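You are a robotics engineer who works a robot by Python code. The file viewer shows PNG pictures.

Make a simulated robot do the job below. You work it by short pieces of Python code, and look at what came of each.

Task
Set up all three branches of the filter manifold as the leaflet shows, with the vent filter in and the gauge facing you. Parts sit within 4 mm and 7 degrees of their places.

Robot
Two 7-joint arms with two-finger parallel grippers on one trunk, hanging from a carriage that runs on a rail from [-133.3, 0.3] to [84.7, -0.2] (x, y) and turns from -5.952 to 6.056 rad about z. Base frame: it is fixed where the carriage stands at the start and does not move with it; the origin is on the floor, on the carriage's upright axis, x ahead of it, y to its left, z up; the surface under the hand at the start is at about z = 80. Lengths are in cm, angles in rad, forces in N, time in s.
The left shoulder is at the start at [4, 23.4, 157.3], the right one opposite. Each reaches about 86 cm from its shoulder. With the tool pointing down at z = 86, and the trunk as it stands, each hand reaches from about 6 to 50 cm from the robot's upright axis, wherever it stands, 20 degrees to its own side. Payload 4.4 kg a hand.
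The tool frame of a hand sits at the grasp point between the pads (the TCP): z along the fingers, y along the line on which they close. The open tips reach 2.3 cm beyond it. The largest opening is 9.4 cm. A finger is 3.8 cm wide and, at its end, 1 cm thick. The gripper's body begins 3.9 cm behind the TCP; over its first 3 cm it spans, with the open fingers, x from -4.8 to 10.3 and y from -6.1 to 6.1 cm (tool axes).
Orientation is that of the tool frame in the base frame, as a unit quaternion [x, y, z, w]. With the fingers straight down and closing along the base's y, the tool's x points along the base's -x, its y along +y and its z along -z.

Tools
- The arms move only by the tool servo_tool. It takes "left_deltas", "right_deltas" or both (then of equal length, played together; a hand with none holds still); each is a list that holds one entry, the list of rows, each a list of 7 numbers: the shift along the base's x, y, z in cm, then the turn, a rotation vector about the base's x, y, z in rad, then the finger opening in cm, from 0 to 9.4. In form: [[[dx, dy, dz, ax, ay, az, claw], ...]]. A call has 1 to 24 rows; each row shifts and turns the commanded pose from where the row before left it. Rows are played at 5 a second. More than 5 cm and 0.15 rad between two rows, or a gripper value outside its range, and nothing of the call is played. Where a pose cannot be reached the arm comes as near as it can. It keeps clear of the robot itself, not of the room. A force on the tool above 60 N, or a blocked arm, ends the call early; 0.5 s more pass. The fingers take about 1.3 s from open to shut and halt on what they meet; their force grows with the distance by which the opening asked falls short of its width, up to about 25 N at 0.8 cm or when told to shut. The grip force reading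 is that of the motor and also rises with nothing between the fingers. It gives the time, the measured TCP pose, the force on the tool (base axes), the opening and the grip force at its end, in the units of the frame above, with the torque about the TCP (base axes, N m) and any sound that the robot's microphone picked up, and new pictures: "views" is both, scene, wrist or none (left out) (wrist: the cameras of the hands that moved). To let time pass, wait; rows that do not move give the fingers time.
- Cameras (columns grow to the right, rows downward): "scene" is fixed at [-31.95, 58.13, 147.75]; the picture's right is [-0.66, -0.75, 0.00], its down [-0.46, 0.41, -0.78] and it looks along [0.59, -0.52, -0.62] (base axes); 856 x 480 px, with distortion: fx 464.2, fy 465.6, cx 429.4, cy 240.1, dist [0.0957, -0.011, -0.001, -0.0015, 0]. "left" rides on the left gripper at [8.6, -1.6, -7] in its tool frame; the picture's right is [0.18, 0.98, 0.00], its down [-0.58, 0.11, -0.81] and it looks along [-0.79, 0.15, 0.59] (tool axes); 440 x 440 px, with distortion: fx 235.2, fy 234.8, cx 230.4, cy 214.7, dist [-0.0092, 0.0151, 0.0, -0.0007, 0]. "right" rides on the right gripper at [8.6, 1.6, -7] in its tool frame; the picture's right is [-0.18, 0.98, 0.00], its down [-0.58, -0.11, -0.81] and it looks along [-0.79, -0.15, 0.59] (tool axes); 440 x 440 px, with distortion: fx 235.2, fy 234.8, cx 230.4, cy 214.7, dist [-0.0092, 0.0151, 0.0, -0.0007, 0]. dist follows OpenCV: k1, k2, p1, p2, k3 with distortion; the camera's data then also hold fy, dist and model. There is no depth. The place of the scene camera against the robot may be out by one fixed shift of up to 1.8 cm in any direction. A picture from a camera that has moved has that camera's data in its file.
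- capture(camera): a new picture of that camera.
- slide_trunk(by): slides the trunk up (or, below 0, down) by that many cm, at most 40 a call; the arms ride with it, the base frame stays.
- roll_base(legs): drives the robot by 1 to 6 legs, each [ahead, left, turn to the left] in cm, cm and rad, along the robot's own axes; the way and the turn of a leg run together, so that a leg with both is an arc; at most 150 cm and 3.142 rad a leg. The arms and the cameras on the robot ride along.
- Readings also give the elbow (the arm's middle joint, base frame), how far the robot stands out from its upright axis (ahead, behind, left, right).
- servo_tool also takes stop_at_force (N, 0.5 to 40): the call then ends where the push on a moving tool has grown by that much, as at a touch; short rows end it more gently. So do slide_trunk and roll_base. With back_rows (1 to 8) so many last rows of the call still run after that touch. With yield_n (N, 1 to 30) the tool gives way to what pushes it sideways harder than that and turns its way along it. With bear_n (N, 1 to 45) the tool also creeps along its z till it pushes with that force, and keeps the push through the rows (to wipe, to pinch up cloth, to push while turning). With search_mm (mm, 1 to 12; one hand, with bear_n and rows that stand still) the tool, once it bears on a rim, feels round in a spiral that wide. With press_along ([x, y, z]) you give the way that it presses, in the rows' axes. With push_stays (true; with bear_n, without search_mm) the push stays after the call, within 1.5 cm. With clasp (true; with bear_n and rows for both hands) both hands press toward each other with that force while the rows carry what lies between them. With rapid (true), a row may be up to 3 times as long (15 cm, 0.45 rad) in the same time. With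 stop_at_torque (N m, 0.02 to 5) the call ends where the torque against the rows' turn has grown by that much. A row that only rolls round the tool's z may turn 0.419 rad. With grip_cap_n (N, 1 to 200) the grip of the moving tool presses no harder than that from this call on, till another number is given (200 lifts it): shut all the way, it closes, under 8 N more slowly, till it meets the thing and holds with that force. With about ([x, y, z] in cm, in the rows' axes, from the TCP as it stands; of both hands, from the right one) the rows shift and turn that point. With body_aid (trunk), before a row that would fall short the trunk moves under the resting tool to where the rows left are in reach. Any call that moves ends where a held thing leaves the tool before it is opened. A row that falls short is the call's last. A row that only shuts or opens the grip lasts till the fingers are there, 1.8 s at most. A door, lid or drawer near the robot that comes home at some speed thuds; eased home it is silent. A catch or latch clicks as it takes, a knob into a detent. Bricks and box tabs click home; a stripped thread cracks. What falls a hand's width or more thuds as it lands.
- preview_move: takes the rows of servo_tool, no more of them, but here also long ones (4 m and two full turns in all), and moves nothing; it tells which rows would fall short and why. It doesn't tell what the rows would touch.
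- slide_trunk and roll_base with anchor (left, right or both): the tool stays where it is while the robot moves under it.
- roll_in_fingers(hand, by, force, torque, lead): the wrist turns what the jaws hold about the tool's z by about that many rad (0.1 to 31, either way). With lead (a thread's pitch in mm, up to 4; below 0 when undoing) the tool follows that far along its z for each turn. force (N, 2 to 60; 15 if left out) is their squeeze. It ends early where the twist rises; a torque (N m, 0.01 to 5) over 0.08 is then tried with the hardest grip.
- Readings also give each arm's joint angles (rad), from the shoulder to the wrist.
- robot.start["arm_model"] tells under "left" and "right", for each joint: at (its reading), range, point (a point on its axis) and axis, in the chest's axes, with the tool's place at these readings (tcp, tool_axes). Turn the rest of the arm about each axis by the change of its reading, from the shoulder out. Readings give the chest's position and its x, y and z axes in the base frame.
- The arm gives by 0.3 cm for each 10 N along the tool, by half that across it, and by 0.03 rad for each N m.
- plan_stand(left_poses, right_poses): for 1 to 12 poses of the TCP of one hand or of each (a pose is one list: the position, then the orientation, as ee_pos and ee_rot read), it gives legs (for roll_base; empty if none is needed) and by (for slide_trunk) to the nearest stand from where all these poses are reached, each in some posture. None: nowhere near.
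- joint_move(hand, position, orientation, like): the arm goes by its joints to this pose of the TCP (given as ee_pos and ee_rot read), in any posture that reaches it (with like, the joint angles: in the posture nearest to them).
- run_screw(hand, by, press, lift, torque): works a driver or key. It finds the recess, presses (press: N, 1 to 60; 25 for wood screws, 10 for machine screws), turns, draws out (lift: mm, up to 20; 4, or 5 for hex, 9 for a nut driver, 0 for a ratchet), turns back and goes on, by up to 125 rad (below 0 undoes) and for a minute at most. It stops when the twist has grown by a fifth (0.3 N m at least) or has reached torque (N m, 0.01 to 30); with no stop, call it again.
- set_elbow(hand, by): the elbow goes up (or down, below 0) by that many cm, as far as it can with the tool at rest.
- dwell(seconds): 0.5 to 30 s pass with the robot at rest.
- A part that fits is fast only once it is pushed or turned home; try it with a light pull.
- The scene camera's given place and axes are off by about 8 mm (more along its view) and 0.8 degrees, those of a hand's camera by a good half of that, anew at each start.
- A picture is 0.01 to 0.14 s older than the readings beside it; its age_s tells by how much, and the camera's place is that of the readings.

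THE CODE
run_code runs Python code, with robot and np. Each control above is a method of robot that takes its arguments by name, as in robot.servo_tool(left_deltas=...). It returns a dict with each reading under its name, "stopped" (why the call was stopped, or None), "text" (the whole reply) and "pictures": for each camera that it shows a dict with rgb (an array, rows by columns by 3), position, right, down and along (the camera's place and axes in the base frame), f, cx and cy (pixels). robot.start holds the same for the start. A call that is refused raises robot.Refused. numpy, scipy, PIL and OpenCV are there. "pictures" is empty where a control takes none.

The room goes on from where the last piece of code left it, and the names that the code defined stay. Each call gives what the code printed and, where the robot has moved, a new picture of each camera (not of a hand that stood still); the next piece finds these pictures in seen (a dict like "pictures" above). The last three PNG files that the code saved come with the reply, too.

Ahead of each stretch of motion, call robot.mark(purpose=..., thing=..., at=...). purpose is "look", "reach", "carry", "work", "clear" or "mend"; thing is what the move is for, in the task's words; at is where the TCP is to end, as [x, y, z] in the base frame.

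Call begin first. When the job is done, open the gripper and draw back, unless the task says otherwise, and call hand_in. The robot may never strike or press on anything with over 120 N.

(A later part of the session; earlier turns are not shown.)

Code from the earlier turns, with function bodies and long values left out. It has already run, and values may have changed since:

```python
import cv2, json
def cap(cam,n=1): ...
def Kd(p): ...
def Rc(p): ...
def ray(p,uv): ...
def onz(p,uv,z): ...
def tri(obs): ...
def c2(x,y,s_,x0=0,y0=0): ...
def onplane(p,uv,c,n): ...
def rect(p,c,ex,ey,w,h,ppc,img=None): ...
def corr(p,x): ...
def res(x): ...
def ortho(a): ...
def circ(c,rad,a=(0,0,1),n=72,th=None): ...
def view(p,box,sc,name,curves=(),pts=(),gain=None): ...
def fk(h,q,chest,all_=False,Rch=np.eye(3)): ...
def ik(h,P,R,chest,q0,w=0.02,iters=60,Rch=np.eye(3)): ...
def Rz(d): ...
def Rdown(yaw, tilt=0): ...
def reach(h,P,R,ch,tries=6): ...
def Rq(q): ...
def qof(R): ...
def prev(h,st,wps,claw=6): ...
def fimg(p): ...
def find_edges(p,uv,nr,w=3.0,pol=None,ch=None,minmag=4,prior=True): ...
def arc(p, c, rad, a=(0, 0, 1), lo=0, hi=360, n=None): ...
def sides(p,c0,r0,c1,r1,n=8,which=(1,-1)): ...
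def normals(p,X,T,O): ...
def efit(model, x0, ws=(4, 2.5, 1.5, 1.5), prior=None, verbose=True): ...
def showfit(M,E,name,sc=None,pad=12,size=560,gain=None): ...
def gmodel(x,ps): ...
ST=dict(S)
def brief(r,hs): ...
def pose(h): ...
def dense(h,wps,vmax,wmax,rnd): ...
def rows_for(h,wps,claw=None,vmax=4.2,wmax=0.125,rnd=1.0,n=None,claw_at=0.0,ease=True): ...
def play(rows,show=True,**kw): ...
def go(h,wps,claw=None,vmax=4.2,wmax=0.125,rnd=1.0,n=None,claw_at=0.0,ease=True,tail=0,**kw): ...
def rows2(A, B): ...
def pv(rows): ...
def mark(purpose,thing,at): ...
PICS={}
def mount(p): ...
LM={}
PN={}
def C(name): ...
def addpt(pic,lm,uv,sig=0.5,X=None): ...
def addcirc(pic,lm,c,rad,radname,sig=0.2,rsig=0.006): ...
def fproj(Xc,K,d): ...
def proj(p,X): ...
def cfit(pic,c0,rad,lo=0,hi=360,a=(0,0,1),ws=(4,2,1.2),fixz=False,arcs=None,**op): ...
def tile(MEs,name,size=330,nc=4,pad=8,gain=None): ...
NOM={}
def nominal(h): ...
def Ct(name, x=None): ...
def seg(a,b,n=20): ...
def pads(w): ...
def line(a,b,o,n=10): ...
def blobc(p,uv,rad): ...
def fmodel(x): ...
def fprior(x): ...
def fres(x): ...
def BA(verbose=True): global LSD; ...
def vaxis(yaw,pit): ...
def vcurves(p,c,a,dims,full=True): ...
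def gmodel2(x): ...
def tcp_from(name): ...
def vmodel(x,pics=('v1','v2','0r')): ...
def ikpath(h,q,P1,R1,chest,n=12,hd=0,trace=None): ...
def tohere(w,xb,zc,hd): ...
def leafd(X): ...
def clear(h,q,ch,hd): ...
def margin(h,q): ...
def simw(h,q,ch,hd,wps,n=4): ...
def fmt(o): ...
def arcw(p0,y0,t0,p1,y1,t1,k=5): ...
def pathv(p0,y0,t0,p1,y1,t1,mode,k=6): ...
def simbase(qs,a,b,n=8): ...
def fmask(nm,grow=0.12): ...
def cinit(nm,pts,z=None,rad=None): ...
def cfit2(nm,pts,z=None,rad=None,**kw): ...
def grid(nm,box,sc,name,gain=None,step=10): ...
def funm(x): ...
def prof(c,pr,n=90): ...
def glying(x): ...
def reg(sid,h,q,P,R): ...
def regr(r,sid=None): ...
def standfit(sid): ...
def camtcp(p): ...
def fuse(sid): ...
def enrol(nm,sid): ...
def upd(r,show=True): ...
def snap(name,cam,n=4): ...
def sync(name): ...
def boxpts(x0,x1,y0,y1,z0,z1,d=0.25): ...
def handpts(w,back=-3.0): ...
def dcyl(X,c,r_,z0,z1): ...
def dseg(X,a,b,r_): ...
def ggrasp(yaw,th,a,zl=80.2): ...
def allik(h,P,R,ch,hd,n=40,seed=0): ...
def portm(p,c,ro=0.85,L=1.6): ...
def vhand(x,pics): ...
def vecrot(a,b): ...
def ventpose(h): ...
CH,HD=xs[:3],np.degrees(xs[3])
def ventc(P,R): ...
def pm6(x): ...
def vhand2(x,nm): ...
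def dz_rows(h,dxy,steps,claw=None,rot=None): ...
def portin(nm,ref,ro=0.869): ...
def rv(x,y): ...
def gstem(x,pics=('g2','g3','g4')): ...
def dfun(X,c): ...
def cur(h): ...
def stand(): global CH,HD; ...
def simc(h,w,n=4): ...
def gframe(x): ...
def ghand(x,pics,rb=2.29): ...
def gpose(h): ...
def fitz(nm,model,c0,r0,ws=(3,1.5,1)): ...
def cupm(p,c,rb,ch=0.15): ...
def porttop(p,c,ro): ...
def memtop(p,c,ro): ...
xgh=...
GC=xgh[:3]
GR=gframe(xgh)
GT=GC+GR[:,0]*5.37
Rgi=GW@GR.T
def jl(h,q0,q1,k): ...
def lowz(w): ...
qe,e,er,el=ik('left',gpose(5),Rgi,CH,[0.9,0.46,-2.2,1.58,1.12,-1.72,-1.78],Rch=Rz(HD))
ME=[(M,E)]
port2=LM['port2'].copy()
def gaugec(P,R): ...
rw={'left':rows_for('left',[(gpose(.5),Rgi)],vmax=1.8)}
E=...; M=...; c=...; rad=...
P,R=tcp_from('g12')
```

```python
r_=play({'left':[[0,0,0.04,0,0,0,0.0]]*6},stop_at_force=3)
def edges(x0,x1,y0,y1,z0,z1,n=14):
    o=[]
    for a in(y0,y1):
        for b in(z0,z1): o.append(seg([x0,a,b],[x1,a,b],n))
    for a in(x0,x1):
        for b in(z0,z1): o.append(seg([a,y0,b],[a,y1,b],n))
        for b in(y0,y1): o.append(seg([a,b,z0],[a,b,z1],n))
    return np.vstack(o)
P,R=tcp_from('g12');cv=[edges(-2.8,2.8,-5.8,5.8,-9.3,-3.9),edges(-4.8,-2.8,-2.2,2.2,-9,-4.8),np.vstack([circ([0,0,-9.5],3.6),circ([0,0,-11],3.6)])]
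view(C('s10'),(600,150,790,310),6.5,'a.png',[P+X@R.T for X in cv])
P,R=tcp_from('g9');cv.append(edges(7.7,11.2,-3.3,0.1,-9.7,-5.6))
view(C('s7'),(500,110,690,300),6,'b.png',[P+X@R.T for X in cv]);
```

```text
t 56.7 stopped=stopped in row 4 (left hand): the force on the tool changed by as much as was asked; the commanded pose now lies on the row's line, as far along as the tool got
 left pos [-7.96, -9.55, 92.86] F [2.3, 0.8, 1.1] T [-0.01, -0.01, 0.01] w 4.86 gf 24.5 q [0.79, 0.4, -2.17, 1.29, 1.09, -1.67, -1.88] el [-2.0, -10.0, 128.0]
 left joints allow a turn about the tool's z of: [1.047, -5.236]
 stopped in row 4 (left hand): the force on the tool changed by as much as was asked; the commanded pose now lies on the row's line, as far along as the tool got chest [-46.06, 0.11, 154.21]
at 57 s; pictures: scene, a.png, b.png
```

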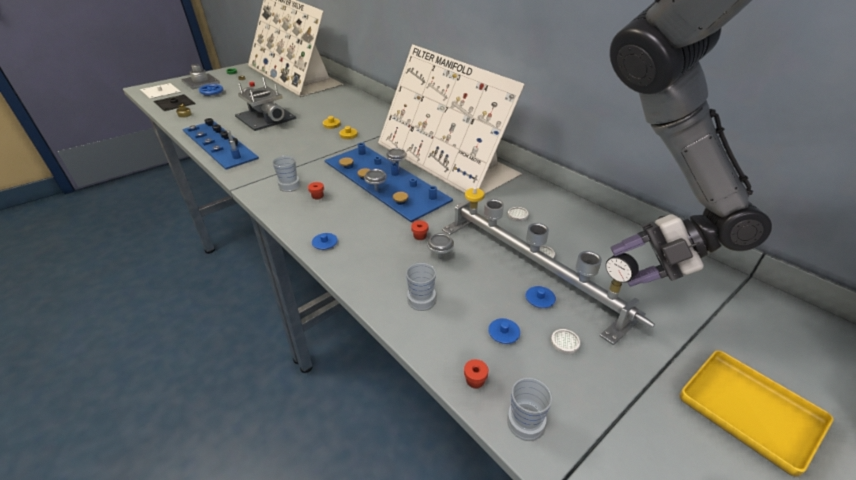

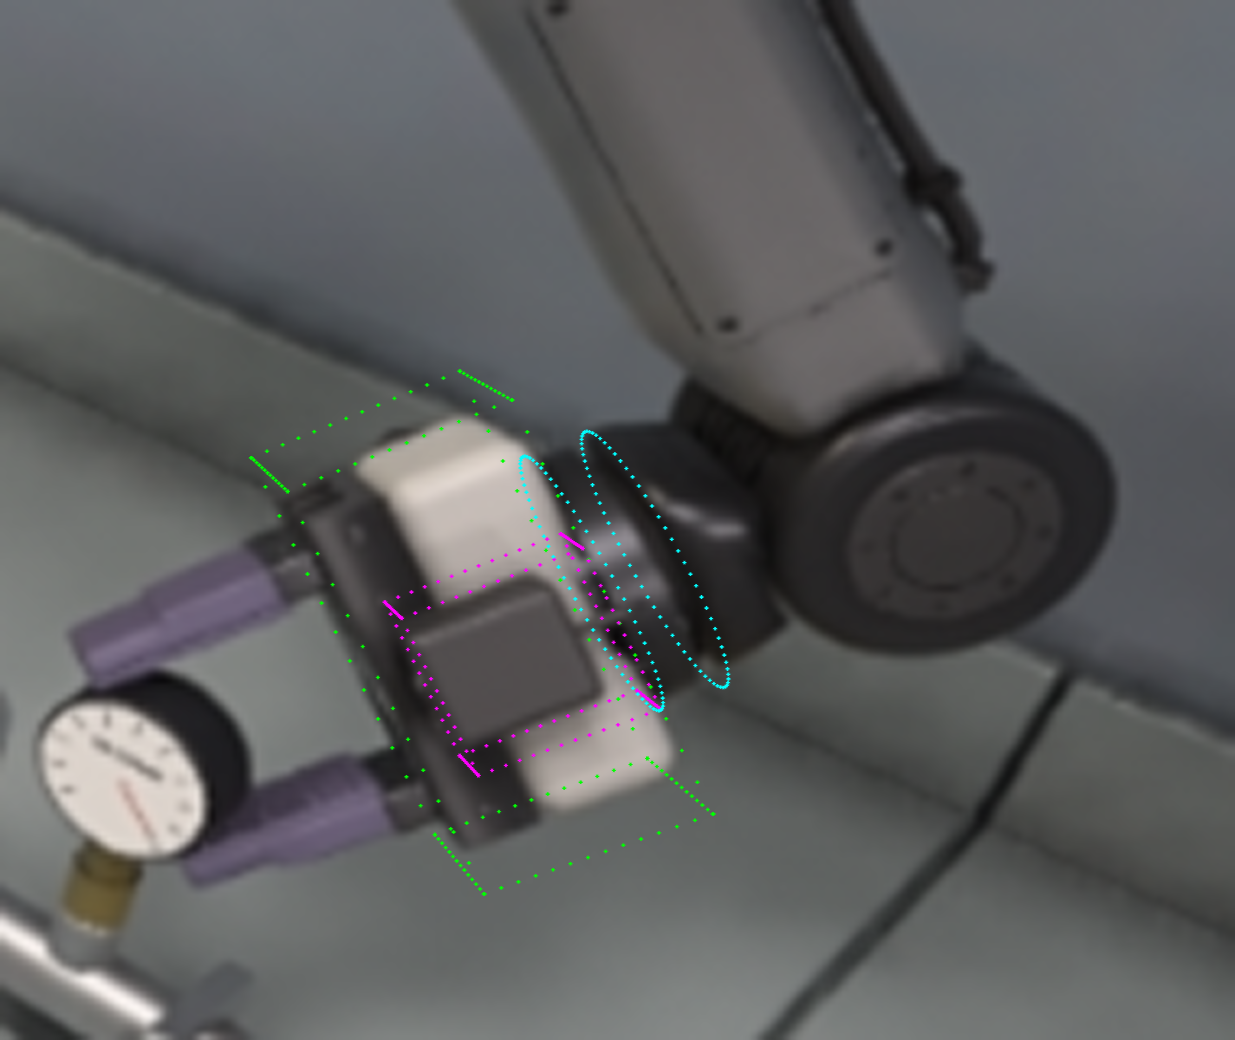

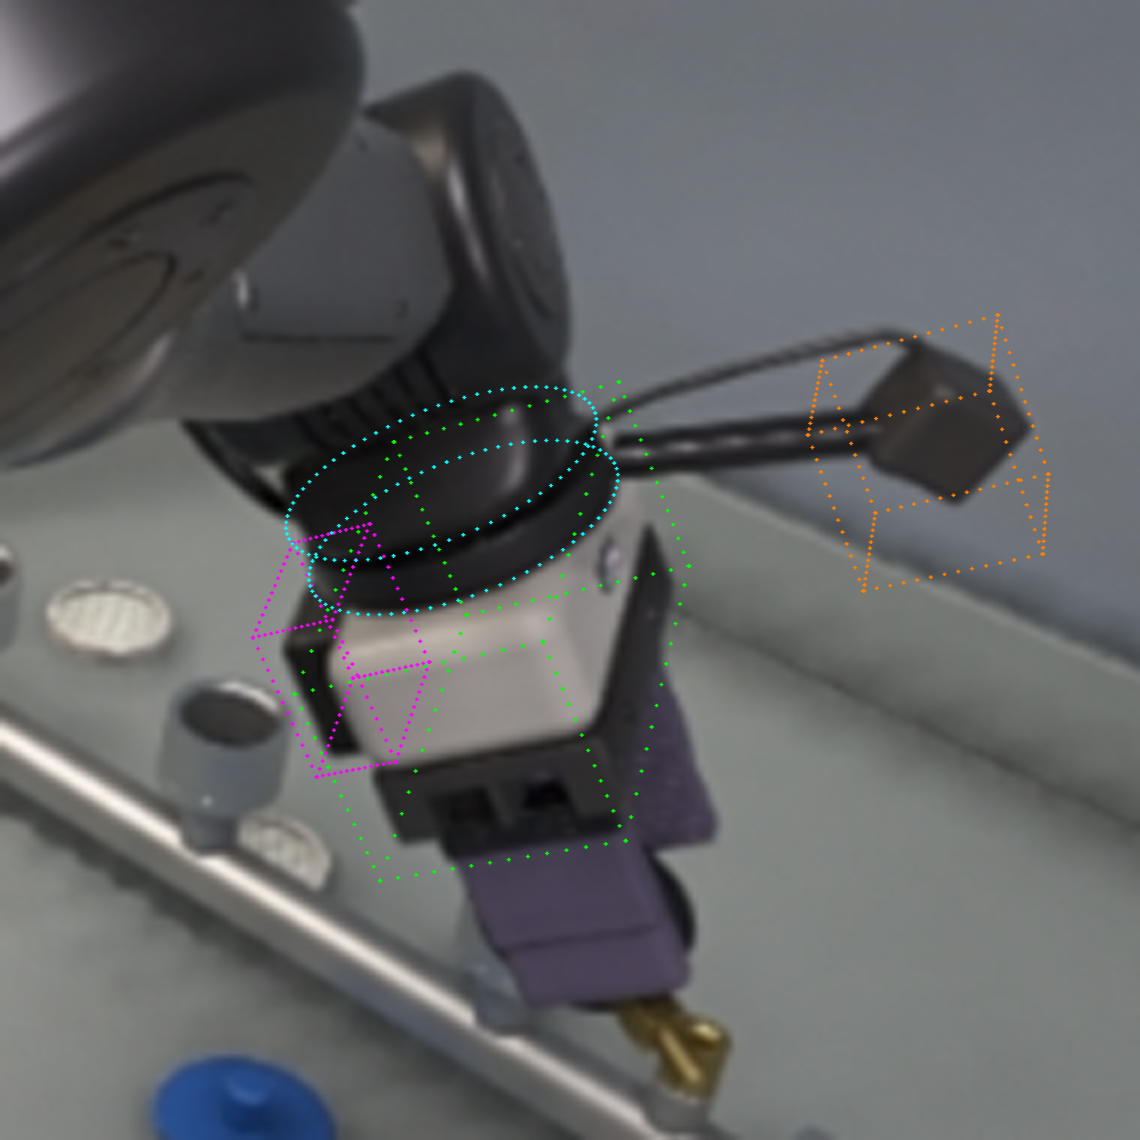

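```python
s_=C('0s');PART={}
PART['stop1']=LM['stop1'].copy();PART['stop2']=onz(s_,c2(950,528,5,230,120),83.05);PART['stop3']=onz(s_,c2(345,758,4,390,180),83.05)
PART['baseA']=LM['baseA'].copy();PART['baseB']=LM['baseB'].copy();PART['base3']=tri([(s_,c2(1054,606,5,230,120)),(C('r1'),(99,29))])[0]
PART['fritA']=LM['fritA'].copy();PART['fritB']=LM['fritB'].copy();PART['fritC']=onz(s_,c2(852,381,5,230,120),LM['fritA'][2])
for k in('mem1','mem2','mem3'): PART[k]=LM[k].copy()
PART['fun1']=LM['fun1'].copy();PART['fun2']=onz(s_,c2(125,372,4,390,180),87.34);PART['fun3']=onz(s_,c2(566,861,4,390,180),87.34)
for k,uv in (('lid1',c2(471,578,5,230,120)),('lid2',c2(604,445,4,390,180)),('lid3',c2(458,581,4,390,180))): PART[k]=onz(s_,uv,82.3)
for k,v in PART.items(): print(k,v)
def obstacles(skip=()):
    O={}
    for k,v in PART.items():
        if k in skip: continue
        t=k[:3];r_={'sto':2.05,'bas':2.85,'fri':1.95,'mem':2.5,'fun':2.95,'lid':3.0}[t]
        O[k]=(v,r_,80,v[2] if t!='lid' else 80.9)
        if t=='lid': O[k+'k']=(v,.8,80,v[2])
    for i in(1,2,3):
        c=LM['cup%d'%i];O['cup%d'%i]=(c,2.1,86.5,c[2]);O['neck%d'%i]=(c,1.0,84,87)
        if TOP[i]>c[2] and 'branch%d'%i not in skip: O['branch%d'%i]=(c,2.1 if TOP[i]<92 else 3.0,c[2],TOP[i])
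    O['vent']=(LM['port1'],2.2,89.4,90.5);O['venttop']=(LM['port1'],.9,84,92)
    for i,x in enumerate((76.67,68.67,60.7,52.7,44.7)): O['post%d'%i]=(np.array([x,-9.32,0]),1.1,80,83.7 if i%2==0 else 82.5)
    return O
TOP={1:0,2:0,3:0}
def dbox(X,c,h): d=np.abs(X-c)-h;return np.where((d>0).any(1),np.linalg.norm(np.maximum(d,0),axis=1),d.max(1))
def handpts(w):
    hw=w/2;o=[boxpts(-2.75,2.75,-5.2,5.2,-9.3,-3.9,.6),boxpts(-4.8,-2.7,-1.9,1.9,-8.6,-4.6,.6),np.vstack([circ([0,0,z],3.7,n=30) for z in(-9.3,-11,-12.5)])]
    M=NOM['left'][1];o.append(NOM['left'][0]+boxpts(-1.5,1.5,-1.5,1.5,-2.7,.1,.5)@M.T);o.append(np.vstack([seg([3.6,-.7+y,-9.6],[8.5,-1.6+y,-7.9],10) for y in(-1,1)]))
    for sg in(1,-1): o+=[boxpts(-1.9,1.9,sg*hw,sg*(hw+1),0.2,2.3,.45),boxpts(-1.9,1.9,sg*hw,sg*(hw+1.35),-3.9,0.2,.45),boxpts(-2.1,2.1,sg*(hw+.3),sg*(hw+1.9),-3.9,-2.7,.6)]
    return np.vstack(o)
def gaps(X,rad,skip=()):
    g={k:(dcyl(X,*o)-rad).min() for k,o in obstacles(skip).items()}
    g['tube']=(dseg(X,np.array([33.,-7.65,84]),np.array([-16.,-7.5,84]),1.2)-rad).min();g['gauge']=(dbox(X,LM['port2']+[0,0,3.7],np.array([2.5,1.15,2.5]))-rad).min()
    g['brackets']=min((dbox(X,np.array([x,-7.6,83]),np.array([.7,2.6,3.2]))-rad).min() for x in(31.8,-10.9));g['leaflet']=(leafd(X)-rad).min();g['wall']=(X[:,1]-rad+38).min()
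    return g
def worst(g,n=3): return ' '.join('%s %.1f'%(k,v) for k,v in sorted(g.items(),key=lambda t:t[1])[:n])
def armpts(h,q,ch,hd):
    P,R,pts,_=fk(h,q,ch,True,Rz(hd));return np.vstack([np.linspace(pts[3],pts[5],12)]),np.r_[7.5,6.5,np.full(8,4.8),5.2,5.8]
def hgap(P,R,w,skip=()): return gaps(np.array(P)+handpts(w)@R.T,0,skip)
YAW=-20;Rw=Rdown(YAW);c1=LM['cup1']
qstd=np.array([-0.6,0.6,-0.4,1.7,0.6,-1.2,0.9])
for xb,zc in [(12,154.2),(15,154.2),(18,154.2),(12,150),(15,150)]:
    ch=np.array([xb,0,zc]);q,e,er,el=ik('left',PART['stop1']+[0,0,13],Rw,ch,qstd,Rch=Rz(HD));print(xb,zc,q,e)
    for nm,zg,zp in [('stop1',84.4,93),('baseA',86.8,95),('fritA',84.3,95.5),('mem2',82.4,96),('fun1',87.5,101),('lid1',83.3,104)]:
        R_=Rw if nm!='mem2' else Rdown(-60);pp=np.r_[PART[nm][:2],zg];pl=np.r_[c1[:2],zp]
        o=simw('left',q,ch,HD,[(pp+[0,0,max(10,zp-zg)],R_),(pp,R_)],4);o2=simw('left',o['q'],ch,HD,[(pp+[0,0,zp-zg+3],R_),(pl+[0,0,4],Rw),(pl,Rw)],4);q=o2['q']
        print('   %s pick q4 %.2f err %.1f marg %.2f j%d | place marg %.2f j%d'%(nm,o['q'][3],max(o['err'],o2['err']),*o['marg'],*o2['marg']),q,np.round(o2['el']))
```

```text
stop1 [66.2  12.45 83.16]
stop2 [35.3   3.18 83.05]
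stop3 [-1.03 21.86 83.05]
baseA [ 62.38 -11.63  85.77]
baseB [57.15 -0.2  85.55]
base3 [26.25  5.01 84.78]
fritA [73.25 -1.43 82.47]
fritB [64.53 -1.84 82.48]
fritC [48.73 -1.66 82.47]
mem1 [ 25.39 -20.42  80.88]
mem2 [ 11.57 -12.74  80.87]
mem3 [-6.19  3.88 80.88]
fun1 [75.89 15.32 87.39]
fun2 [19.22 16.44 87.34]
fun3 [-11.42  21.37  87.34]
lid1 [47.78 21.33 82.3 ]
lid2 [ 3.6  -1.31 82.3 ]
lid3 [ 2.55 10.68 82.3 ]
12 154.2 [-0.79  0.93 -0.01  1.63  0.88 -0.81  0.84] 2.7574277606675468e-05
   stop1 pick q4 1.14 err 0.0 marg 0.38 j1 | place marg 0.37 j1 [-0.5   0.12 -0.65  1.79 -0.21 -1.32  1.45] [ 30.  22. 120.]
   baseA pick q4 1.22 err 0.0 marg 0.64 j6 | place marg 0.47 j4 [-0.49  0.17 -0.7   1.86 -0.2  -1.39  1.49] [ 32.  22. 120.]
   fritA pick q4 0.84 err 0.0 marg 0.57 j4 | place marg 0.43 j4 [-0.43  0.24 -0.8   1.88 -0.15 -1.42  1.61] [ 35.  22. 120.]
   mem2 pick q4 1.08 err 0.0 marg 0.36 j2 | place marg 0.40 j6 [-0.43  0.24 -0.8   1.9  -0.15 -1.43  1.61] [ 35.  22. 120.]
   fun1 pick q4 0.91 err 0.0 marg 0.36 j1 | place marg 0.17 j1 [-0.34  0.34 -0.94  2.06 -0.09 -1.6   1.74] [ 39.  21. 120.]
   lid1 pick q4 1.38 err 0.0 marg 0.03 j1 | place marg 0.04 j1 [-0.36  0.33 -0.93  2.16 -0.11 -1.68  1.72] [ 39.  21. 120.]
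15 154.2 [-0.83  0.9  -0.02  1.71  0.79 -0.82  0.92] 1.4336948726117332e-05
   stop1 pick q4 1.23 err 0.0 marg 0.34 j1 | place marg 0.33 j1 [-0.53  0.06 -0.66  1.76 -0.28 -1.31  1.45] [ 31.  22. 121.]
   baseA pick q4 1.29 err 0.0 marg 0.60 j2 | place marg 0.48 j4 [-0.52  0.09 -0.71  1.83 -0.27 -1.37  1.49] [ 32.  22. 121.]
   fritA pick q4 0.97 err 0.0 marg 0.57 j4 | place marg 0.43 j4 [-0.47  0.16 -0.8   1.85 -0.23 -1.41  1.59] [ 35.  22. 120.]
   mem2 pick q4 1.00 err 0.0 marg 0.28 j2 | place marg 0.34 j2 [-0.46  0.17 -0.8   1.87 -0.22 -1.43  1.59] [ 35.  22. 120.]
   fun1 pick q4 1.04 err 0.0 marg 0.29 j1 | place marg 0.04 j1 [-0.36  0.27 -0.97  2.03 -0.15 -1.6   1.75] [ 39.  20. 119.]
   lid1 pick q4 1.41 err 0.0 marg 0.07 j1 | place marg 0.03 j1 [-0.39  0.25 -0.95  2.12 -0.18 -1.69  1.71] [ 38.  21. 119.]
18 154.2 [-0.86  0.87 -0.03  1.77  0.7  -0.84  0.99] 6.580150056242839e-06
   stop1 pick q4 1.30 err 0.0 marg 0.31 j1 | place marg 0.30 j1 [-0.56 -0.01 -0.67  1.72 -0.36 -1.29  1.46] [ 31.  22. 121.]
   baseA pick q4 1.36 err 0.0 marg 0.53 j2 | place marg 0.43 j2 [-0.55  0.02 -0.72  1.79 -0.35 -1.35  1.49] [ 32.  22. 121.]
   fritA pick q4 1.08 err 0.0 marg 0.57 j4 | place marg 0.44 j4 [-0.5   0.08 -0.8   1.81 -0.3  -1.4   1.57] [ 34.  22. 120.]
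   mem2 pick q4 0.90 err 0.0 marg 0.20 j2 | place marg 0.26 j2 [-0.5   0.09 -0.8   1.82 -0.3  -1.41  1.58] [ 35.  22. 120.]
   fun1 pick q4 1.16 err 0.0 marg 0.15 j1 | place marg 0.09 j1 [-0.35  0.22 -1.04  1.99 -0.19 -1.61  1.8 ] [ 41.  19. 119.]
   lid1 pick q4 1.43 err 0.0 marg 0.17 j1 | place marg 0.06 j1 [-0.42  0.19 -0.99  2.08 -0.25 -1.69  1.71] [ 39.  21. 119.]
12 150 [-0.94  1.01  0.1   1.77  0.9  -0.83  0.92] 0.00011398082273030209
   stop1 pick q4 1.34 err 0.0 marg 0.23 j1 | place marg 0.22 j1 [-0.5   0.18 -0.71  1.94 -0.2  -1.45  1.5 ] [ 32.  23. 116.]
   baseA pick q4 1.41 err 0.0 marg 0.49 j4 | place marg 0.34 j4 [-0.47  0.22 -0.77  2.01 -0.18 -1.52  1.55] [ 34.  23. 116.]
   fritA pick q4 1.09 err 0.0 marg 0.42 j4 | place marg 0.29 j4 [-0.4   0.29 -0.87  2.02 -0.12 -1.55  1.67] [ 37.  22. 116.]
   mem2 pick q4 1.30 err 0.0 marg 0.36 j6 | place marg 0.27 j6 [-0.4   0.29 -0.87  2.04 -0.12 -1.56  1.67] [ 37.  22. 116.]
   fun1 pick q4 1.13 err 5.1 marg 0.02 j1 | place marg 0.02 j1 [-0.35  0.34 -0.95  2.19 -0.1  -1.72  1.74] [ 39.  21. 115.]
   lid1 pick q4 1.57 err 2.3 marg 0.03 j1 | place marg 0.02 j4 [ 0.59  0.45 -1.92  2.28  0.41 -1.65  2.72] [ 55.  -4. 120.]
15 150 [-0.97  0.97  0.09  1.84  0.81 -0.84  1.  ] 5.730839318633148e-05
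   stop1 pick q4 1.42 err 0.0 marg 0.20 j1 | place marg 0.19 j1 [-0.53  0.11 -0.73  1.91 -0.27 -1.44  1.5 ] [ 32.  23. 116.]
   baseA pick q4 1.47 err 0.0 marg 0.48 j4 | place marg 0.35 j4 [-0.51  0.15 -0.78  1.97 -0.26 -1.51  1.54] [ 34.  23. 116.]
   fritA pick q4 1.20 err 0.0 marg 0.43 j4 | place marg 0.29 j4 [-0.44  0.22 -0.88  1.99 -0.2  -1.55  1.65] [ 37.  22. 116.]
   mem2 pick q4 1.23 err 0.0 marg 0.36 j2 | place marg 0.28 j6 [-0.43  0.22 -0.88  2.   -0.2  -1.56  1.65] [ 37.  22. 116.]
   fun1 pick q4 1.25 err 0.0 marg 0.05 j1 | place marg 0.08 j4 [-0.08  0.39 -1.29  2.16  0.03 -1.75  2.08] [ 47.  14. 114.]
   lid1 pick q4 1.59 err 2.2 marg 0.11 j4 | place marg 0.02 j4 [ 0.51  0.38 -1.88  2.24  0.39 -1.72  2.7 ] [ 55.  -3. 118.]
at 57 s; pictures: none, as the robot has not moved
```

```python
SEQ={1:[('stop1',84.4,93),('baseA',86.8,95),('fritA',84.3,95.5),('mem2',82.4,96),('fun1',87.5,101),('lid1',83.3,104)],
     2:[('stop2',84.4,93),('baseB',86.8,95),('fritB',84.3,95.5),('mem1',82.4,96),('fun2',87.5,101),('lid2',83.3,104)],
     3:[('stop3',84.4,93),('base3',86.8,95),('fritC',84.3,95.5),('mem3',82.4,96),('fun3',87.5,101),('lid3',83.3,104)]}
for hd,zc,xbs in [(-50,154.2,(10,-2,-18)),(-40,154.2,(12,0,-18)),(-40,158,(14,2,-16))]:
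    q=None
    for b in (1,2,3):
        ch=np.array([xbs[b-1],0,zc]);cb=LM['cup%d'%b];line_='%d %.0f b%d '%(hd,zc,b)
        if q is None: q,e,er,el=ik('left',PART['stop1']+[0,0,13],Rw,ch,[-.2,.6,-.5,1.5,.6,-1.2,.9],Rch=Rz(hd));print(q)
        for nm,zg,zp in SEQ[b]:
            R_=Rw if nm!='mem2' else Rdown(-60);pp=np.r_[PART[nm][:2],zg];pl=np.r_[cb[:2],zp]
            o=simw('left',q,ch,hd,[(pp+[0,0,10],R_),(pp,R_)],3);o2=simw('left',o['q'],ch,hd,[(pp+[0,0,10],R_),(pl+[0,0,4],Rw),(pl,Rw)],3);q=o2['q'];m=min(o['marg'],o2['marg'])
            line_+='| %s %.2f j%d %s'%(nm,*m,'ERR' if max(o['err'],o2['err'])>.1 else '')
        print(line_,q)
```

```text
[-0.3   0.93 -0.29  1.53  0.87 -1.01  0.68]
-50 154 b1 | stop1 0.51 j6 | baseA 0.45 j6 | fritA 0.35 j4 | mem2 0.37 j2 | fun1 0.26 j6 | lid1 0.16 j6  [-0.17  0.36 -1.07  2.12  0.02 -1.72  1.63]
-50 154 b2 | stop2 0.41 j4 | baseB 0.44 j6 | fritB 0.42 j4 ERR| mem1 0.50 j6 | fun2 0.32 j4 | lid2 0.27 j6  [ 0.35  0.47 -1.64  2.12  0.32 -1.62  2.18]
-50 154 b3 | stop3 0.36 j4 | base3 0.50 j4 | fritC 0.40 j4 ERR| mem3 0.50 j4 | fun3 0.27 j7 | lid3 0.26 j4  [ 0.59  0.53 -1.84  2.14  0.44 -1.49  2.31]
[-0.07  0.81 -0.42  1.51  0.76 -1.16  0.61]
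-40 154 b1 | stop1 0.49 j6 | baseA 0.43 j6 | fritA 0.02 j4 ERR| mem2 0.02 j4 ERR| fun1 0.02 j4 ERR| lid1 0.02 j4 ERR [ 0.38 -0.38 -1.67  0.05  1.02 -0.89  1.14]
-40 154 b2 | stop2 0.02 j4 ERR| baseB 0.02 j4 ERR| fritB 0.02 j4 ERR| mem1 0.02 j4 ERR| fun2 0.02 j4 ERR| lid2 0.02 j4 ERR [ 0.38 -0.38 -1.7   0.05  1.04 -0.89  1.15]
-40 154 b3 | stop3 0.02 j4 ERR| base3 0.02 j4 ERR| fritC 0.02 j4 ERR| mem3 0.02 j2 | fun3 0.03 j1 | lid3 0.21 j6  [-0.48 -0.02 -0.58  2.08 -0.27 -1.68  0.84]
[-0.08  0.75 -0.46  1.43  0.71 -1.09  0.6 ]
-40 158 b1 | stop1 0.50 j2 | baseA 0.53 j2 | fritA 0.31 j4 ERR| mem2 0.11 j2 | fun1 0.39 j4 | lid1 0.37 j3  [ 0.55  0.25 -1.97  1.93  0.42 -1.48  2.3 ]
-40 158 b2 | stop2 0.50 j3 | baseB 0.36 j3 | fritB 0.29 j3 ERR| mem1 0.25 j2 | fun2 0.17 j3 | lid2 0.33 j3  [ 0.66  0.2  -2.09  1.93  0.48 -1.42  2.43]
-40 158 b3 | stop3 0.14 j3 | base3 0.17 j3 | fritC 0.19 j3 ERR| mem3 0.40 j3 | fun3 0.22 j3 | lid3 0.39 j3  [ 0.67  0.35 -2.    1.96  0.49 -1.38  2.27]
at 57 s; pictures: none, as the robot has not moved
```

```python
stand();P,R=cur('left')
wl=[(P-R[:,2]*4,R),(P-R[:,2]*6+[0,0,5],R)]
o=simc('left',wl);q1=o['q']
chN=np.array([13,0,154.2]);qt,e,er,el=ik('left',PART['stop1']+[0,0,14],Rw,chN,[-.4,.85,-.25,1.55,.85,-1,.75],Rch=Rz(-55));Pt,Rt=fk('left',qt,CH,Rch=Rz(HD));print(qt,Pt)
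for f in np.linspace(0,1,11):
    q=q1+(qt-q1)*f;P_,R_=fk('left',q,CH,Rch=Rz(HD));X=P_+handpts(5.8)@R_.T;g=gaps(X,0);print(np.round(P_),'low %.1f xmin %.1f'%(X[:,2].min(),X[:,0].min()),worst(g,2),'| arm',worst(gaps(*armpts('left',q,CH,HD)),1))
mark('clear','gauge',wl[-1][0])
rw={'left':rows_for('left',wl,claw=5.8,vmax=3)}
if pv(rw):
    play({'left':[[0,0,0,0,0,0,5.8]]},show=False);play(rw);snap('s11','scene',6);snap('g13','left')
```

```text
left q [ 0.92  0.41 -2.11  1.55  1.18 -1.86 -1.77] err 0.0 wall 10.3 (10.3) leaf 40.9 marg 0.15 j6 el [  0. -12. 132.]
[-0.56  0.96 -0.16  1.67  0.83 -0.96  0.82] [ 8.52  4.25 97.14]
[-11. -13. 101.] low 96.1 xmin -21.4 gauge 4.9 brackets 10.4 | arm wall 8.2
[-15. -12.  98.] low 93.6 xmin -23.9 gauge 4.5 brackets 8.9 | arm wall 9.4
[-18. -11.  97.] low 92.0 xmin -24.7 gauge 5.4 tube 8.3 | arm wall 10.6
[-20. -10.  95.] low 90.8 xmin -24.5 gauge 6.3 tube 7.0 | arm wall 12.3
[-19.  -9.  94.] low 89.9 xmin -23.5 gauge 4.1 tube 5.3 | arm gauge 10.9
[-18.  -8.  93.] low 89.0 xmin -22.0 gauge 2.4 tube 4.1 | arm gauge 8.1
[-14.  -6.  92.] low 88.4 xmin -19.0 gauge -1.0 brackets 2.3 | arm gauge 6.5
[-10.  -4.  92.] low 88.5 xmin -14.0 gauge -0.4 cup3 2.4 | arm gauge 6.7
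[-4. -1. 93.] low 89.6 xmin -9.5 gauge 1.4 cup3 3.8 | arm gauge 9.0
[ 2.  2. 94.] low 91.7 xmin -7.1 cup3 3.7 gauge 6.2 | arm gauge 13.7
[ 9.  4. 97.] low 94.8 xmin -3.1 cup2 7.2 cup3 10.1 | arm cup2 19.1
preview: every row is in reach
t 58.7 stopped=None
 left pos [-11.53, -13.43, 100.88] F [0.2, -0.2, 0.1] T [0.02, 0.0, 0.0] w 5.78 gf 0.0 q [0.91, 0.42, -2.1, 1.54, 1.17, -1.86, -1.77] el [0.0, -12.0, 131.0]
 left joints allow a turn about the tool's z of: [1.222, -4.712] chest [-46.08, 0.1, 154.2]
at 59 s; pictures: scene, left
```

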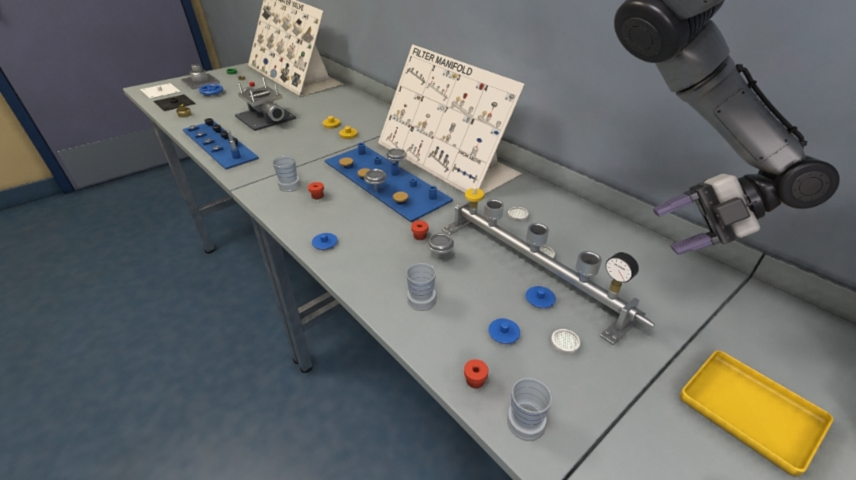

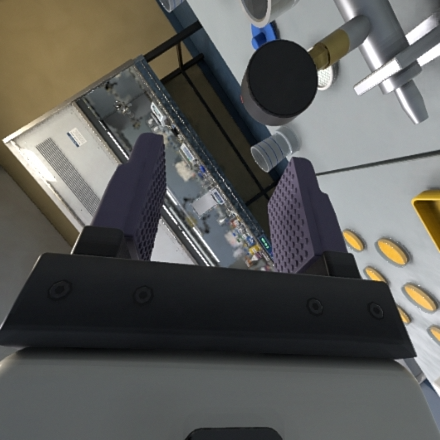

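```python
import inspect
import dis
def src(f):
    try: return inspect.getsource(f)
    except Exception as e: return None
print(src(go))
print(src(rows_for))
snap('s12','scene',4)
from PIL import Image
Image.fromarray(PICS['s12']['rgb'].astype(np.uint8)).resize((1712,960),Image.LANCZOS).save('a.png')
print(PICS['s12'].keys())
print(ST['text'])
import os,glob
print(os.getcwd(), sorted(glob.glob('*.png'))[:50])
```

```text
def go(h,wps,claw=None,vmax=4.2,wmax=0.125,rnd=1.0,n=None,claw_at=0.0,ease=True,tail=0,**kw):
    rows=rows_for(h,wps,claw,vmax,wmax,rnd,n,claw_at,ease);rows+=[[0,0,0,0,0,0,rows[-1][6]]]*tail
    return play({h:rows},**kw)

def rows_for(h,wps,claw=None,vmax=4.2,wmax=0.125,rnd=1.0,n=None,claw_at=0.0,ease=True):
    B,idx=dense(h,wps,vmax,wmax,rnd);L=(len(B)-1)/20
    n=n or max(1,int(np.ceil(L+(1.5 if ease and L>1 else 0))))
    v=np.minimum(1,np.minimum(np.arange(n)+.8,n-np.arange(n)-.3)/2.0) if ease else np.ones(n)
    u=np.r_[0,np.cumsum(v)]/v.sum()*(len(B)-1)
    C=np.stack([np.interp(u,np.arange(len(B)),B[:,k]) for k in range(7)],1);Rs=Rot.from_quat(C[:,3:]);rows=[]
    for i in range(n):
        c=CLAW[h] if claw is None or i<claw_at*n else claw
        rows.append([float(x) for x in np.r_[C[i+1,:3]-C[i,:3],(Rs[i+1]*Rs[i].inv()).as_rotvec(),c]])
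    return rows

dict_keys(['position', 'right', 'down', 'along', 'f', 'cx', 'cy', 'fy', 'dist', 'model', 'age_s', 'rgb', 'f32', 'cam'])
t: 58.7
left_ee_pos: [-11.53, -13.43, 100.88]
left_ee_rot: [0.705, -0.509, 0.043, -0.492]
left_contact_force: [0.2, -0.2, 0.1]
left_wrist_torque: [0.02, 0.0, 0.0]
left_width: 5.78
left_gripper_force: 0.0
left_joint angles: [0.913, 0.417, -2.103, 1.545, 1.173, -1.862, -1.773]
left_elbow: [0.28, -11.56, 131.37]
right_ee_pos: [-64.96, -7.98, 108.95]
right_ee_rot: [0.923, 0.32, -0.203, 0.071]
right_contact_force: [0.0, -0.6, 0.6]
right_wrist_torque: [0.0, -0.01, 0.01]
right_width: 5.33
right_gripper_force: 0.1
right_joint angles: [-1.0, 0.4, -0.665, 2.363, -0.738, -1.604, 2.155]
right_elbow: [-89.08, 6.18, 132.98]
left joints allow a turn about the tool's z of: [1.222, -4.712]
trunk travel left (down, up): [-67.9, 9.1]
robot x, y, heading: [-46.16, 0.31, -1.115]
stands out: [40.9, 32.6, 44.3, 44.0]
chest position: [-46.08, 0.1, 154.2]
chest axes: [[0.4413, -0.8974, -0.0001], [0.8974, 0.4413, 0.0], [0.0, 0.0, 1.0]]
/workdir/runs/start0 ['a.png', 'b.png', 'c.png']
at 59 s; pictures: a.png
```

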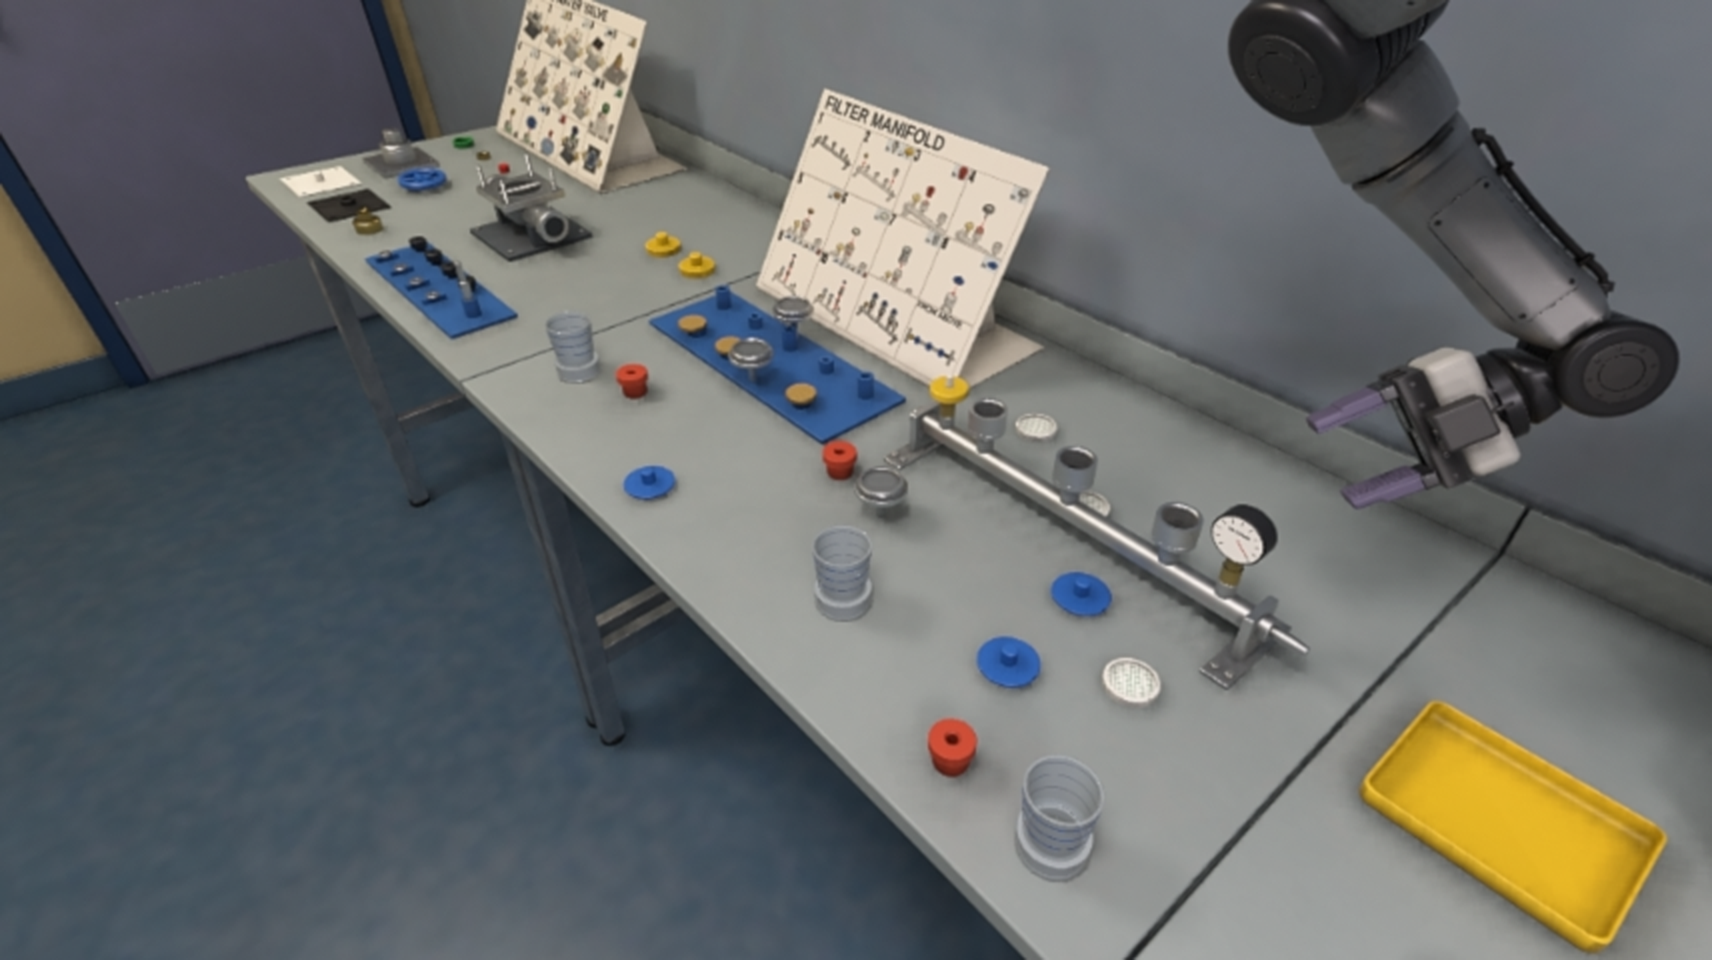

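```python
def leafrect(nm,sc=28):
    p=C(nm);a=np.array([79.4,-17.25,80.54]);ux=np.array([-1,0,0.]);uy=np.array([0,-15.3,25.5]);uy/=np.linalg.norm(uy)
    u,v=np.meshgrid(np.arange(-1,44,1/sc),np.arange(31,-1,-1/sc))
    X=a+u[...,None]*ux+v[...,None]*uy;uv=proj(p,X.reshape(-1,3)).reshape(X.shape[0],X.shape[1],2).astype(np.float32)
    return cv2.remap(np.clip(p.get('f32',p['rgb']),0,255).astype(np.uint8),uv[...,0],uv[...,1],cv2.INTER_CUBIC)
for nm in PICS:
    p=C(nm);c=np.array([58,-25,93.]);d=c-p['position'];print(nm,np.round(np.linalg.norm(d)),np.round(d@p['along']/np.linalg.norm(d),2),end=' | ')
Image.fromarray(leafrect('v1')).save('a.png');Image.fromarray(leafrect('v2')).save('b.png');Image.fromarray(leafrect('s12')).save('c.png')
```

```text
0s 134.0 0.97 | 0r 31.0 0.85 | 0l 60.0 0.3 | v1 26.0 0.65 | g1 46.0 -0.46 | s1 134.0 0.97 | v2 25.0 0.43 | g2 45.0 -0.61 | s2 134.0 0.97 | v3 25.0 0.43 | v4 26.0 0.6 | g3 46.0 -0.53 | v5 18.0 0.81 | g4 45.0 -0.07 | s3 134.0 0.97 | v6 29.0 -0.29 | s4 134.0 0.97 | v7 29.0 -0.26 | s5 134.0 0.97 | v8 29.0 -0.27 | v9 29.0 -0.24 | r1 33.0 0.01 | g5 55.0 -0.03 | s6 134.0 0.97 | g6 50.0 -0.11 | g7 50.0 -0.11 | g8 41.0 0.08 | r2 35.0 -0.07 | g9 77.0 0.39 | r3 117.0 -0.7 | s7 134.0 0.97 | g10 66.0 -0.2 | s8 134.0 0.97 | g11 65.0 -0.21 | s9 134.0 0.97 | g12 65.0 -0.22 | s10 134.0 0.97 | s11 134.0 0.97 | g13 69.0 -0.15 | s12 134.0 0.97 |
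at 59 s; pictures: a.png, b.png, c.png
```

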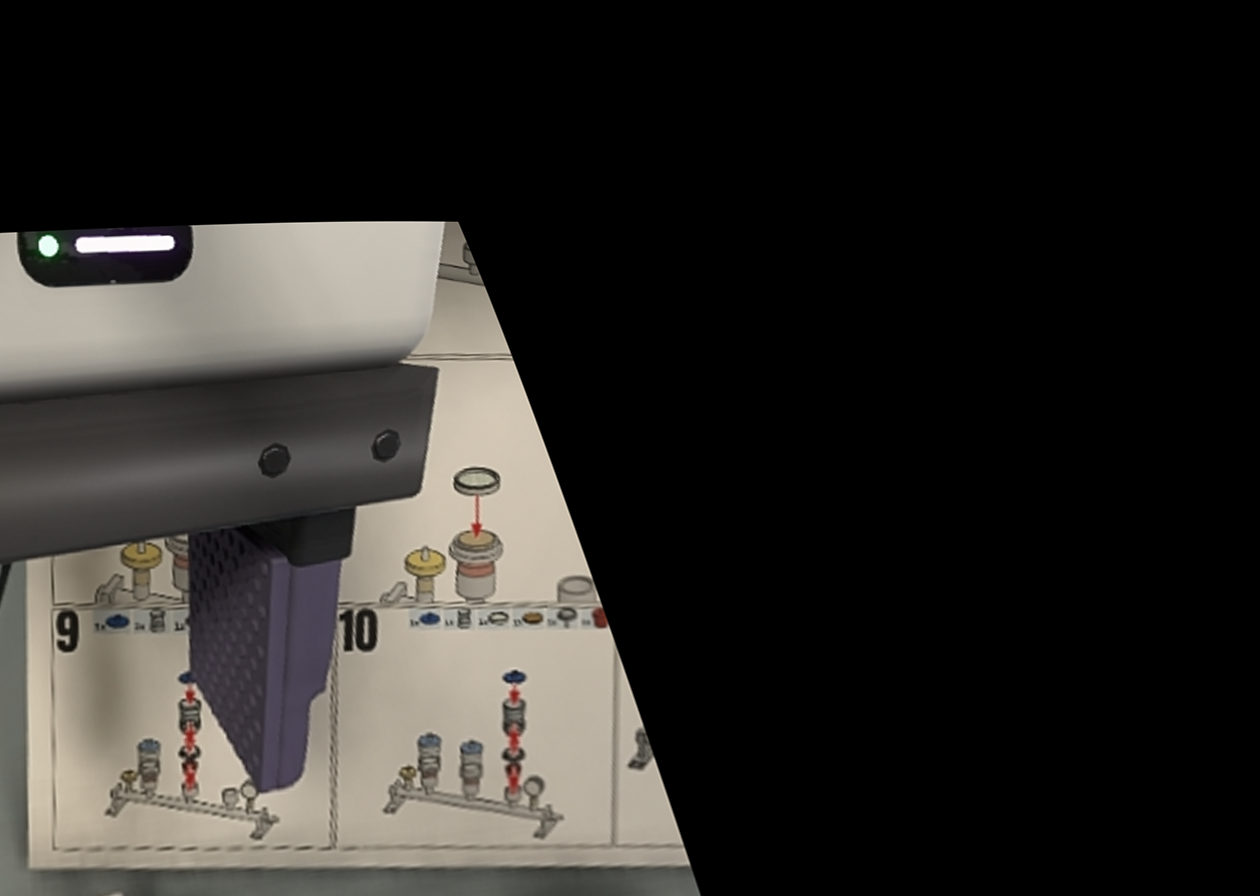

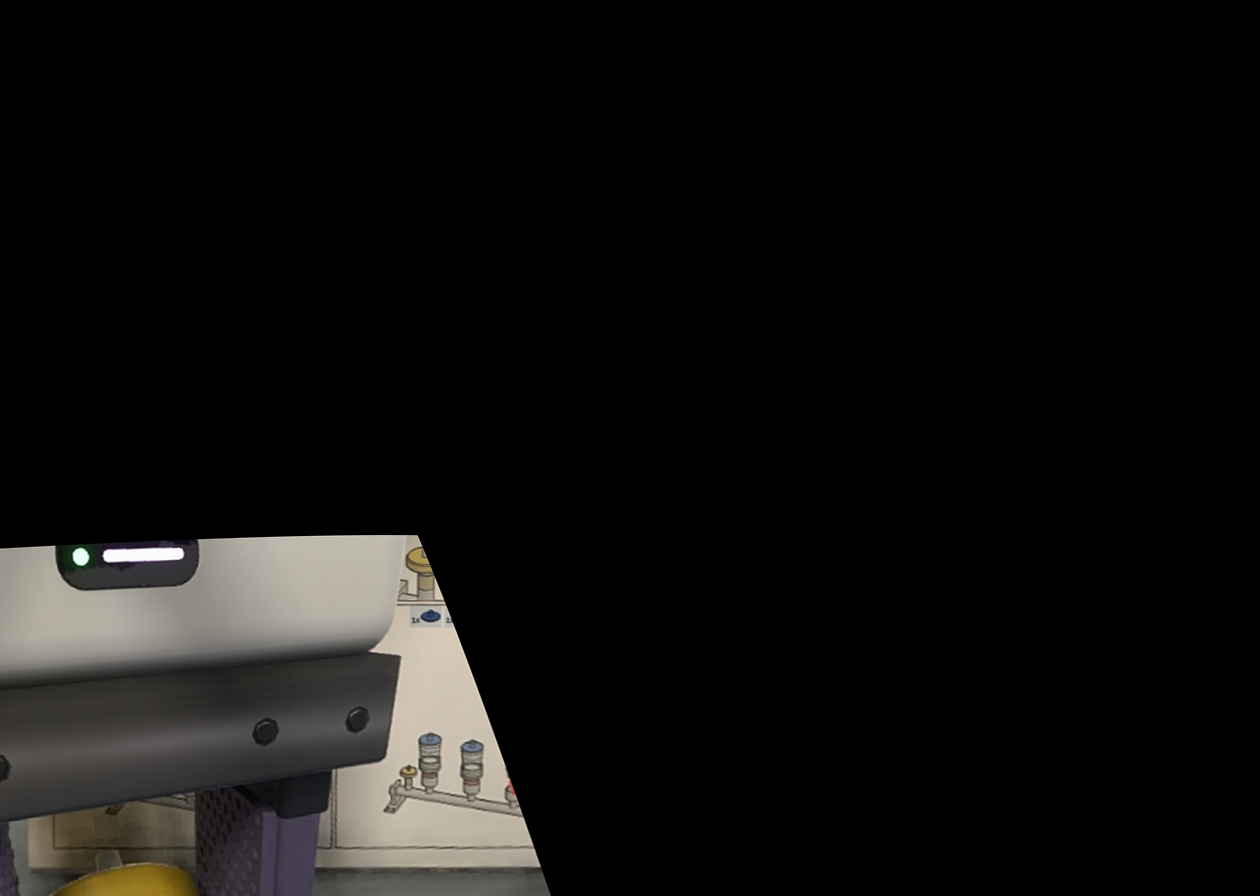

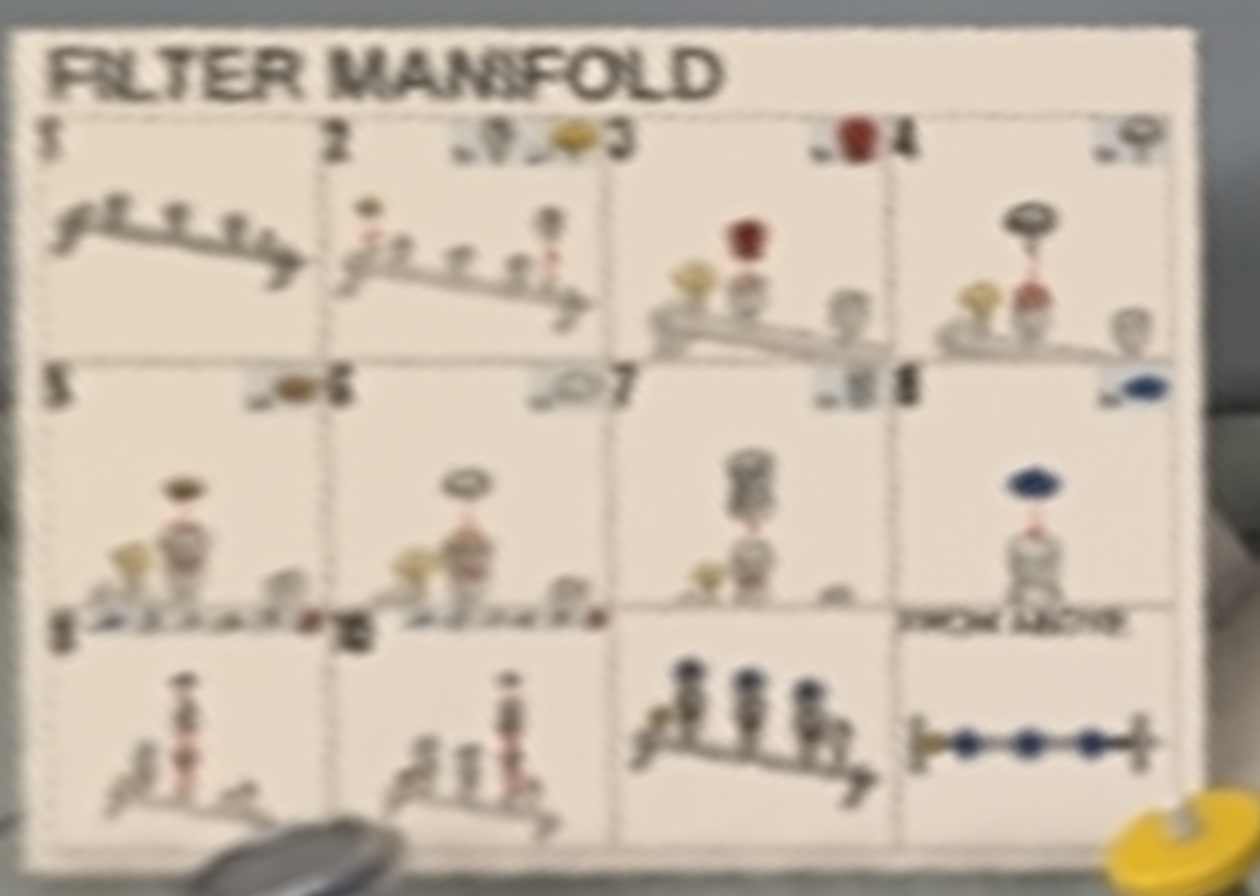

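```python
Image.fromarray(leafrect('0r')).save('a.png');Image.fromarray(leafrect('v5',40)).save('b.png')
```

```text
at 59 s; pictures: a.png, b.png
```

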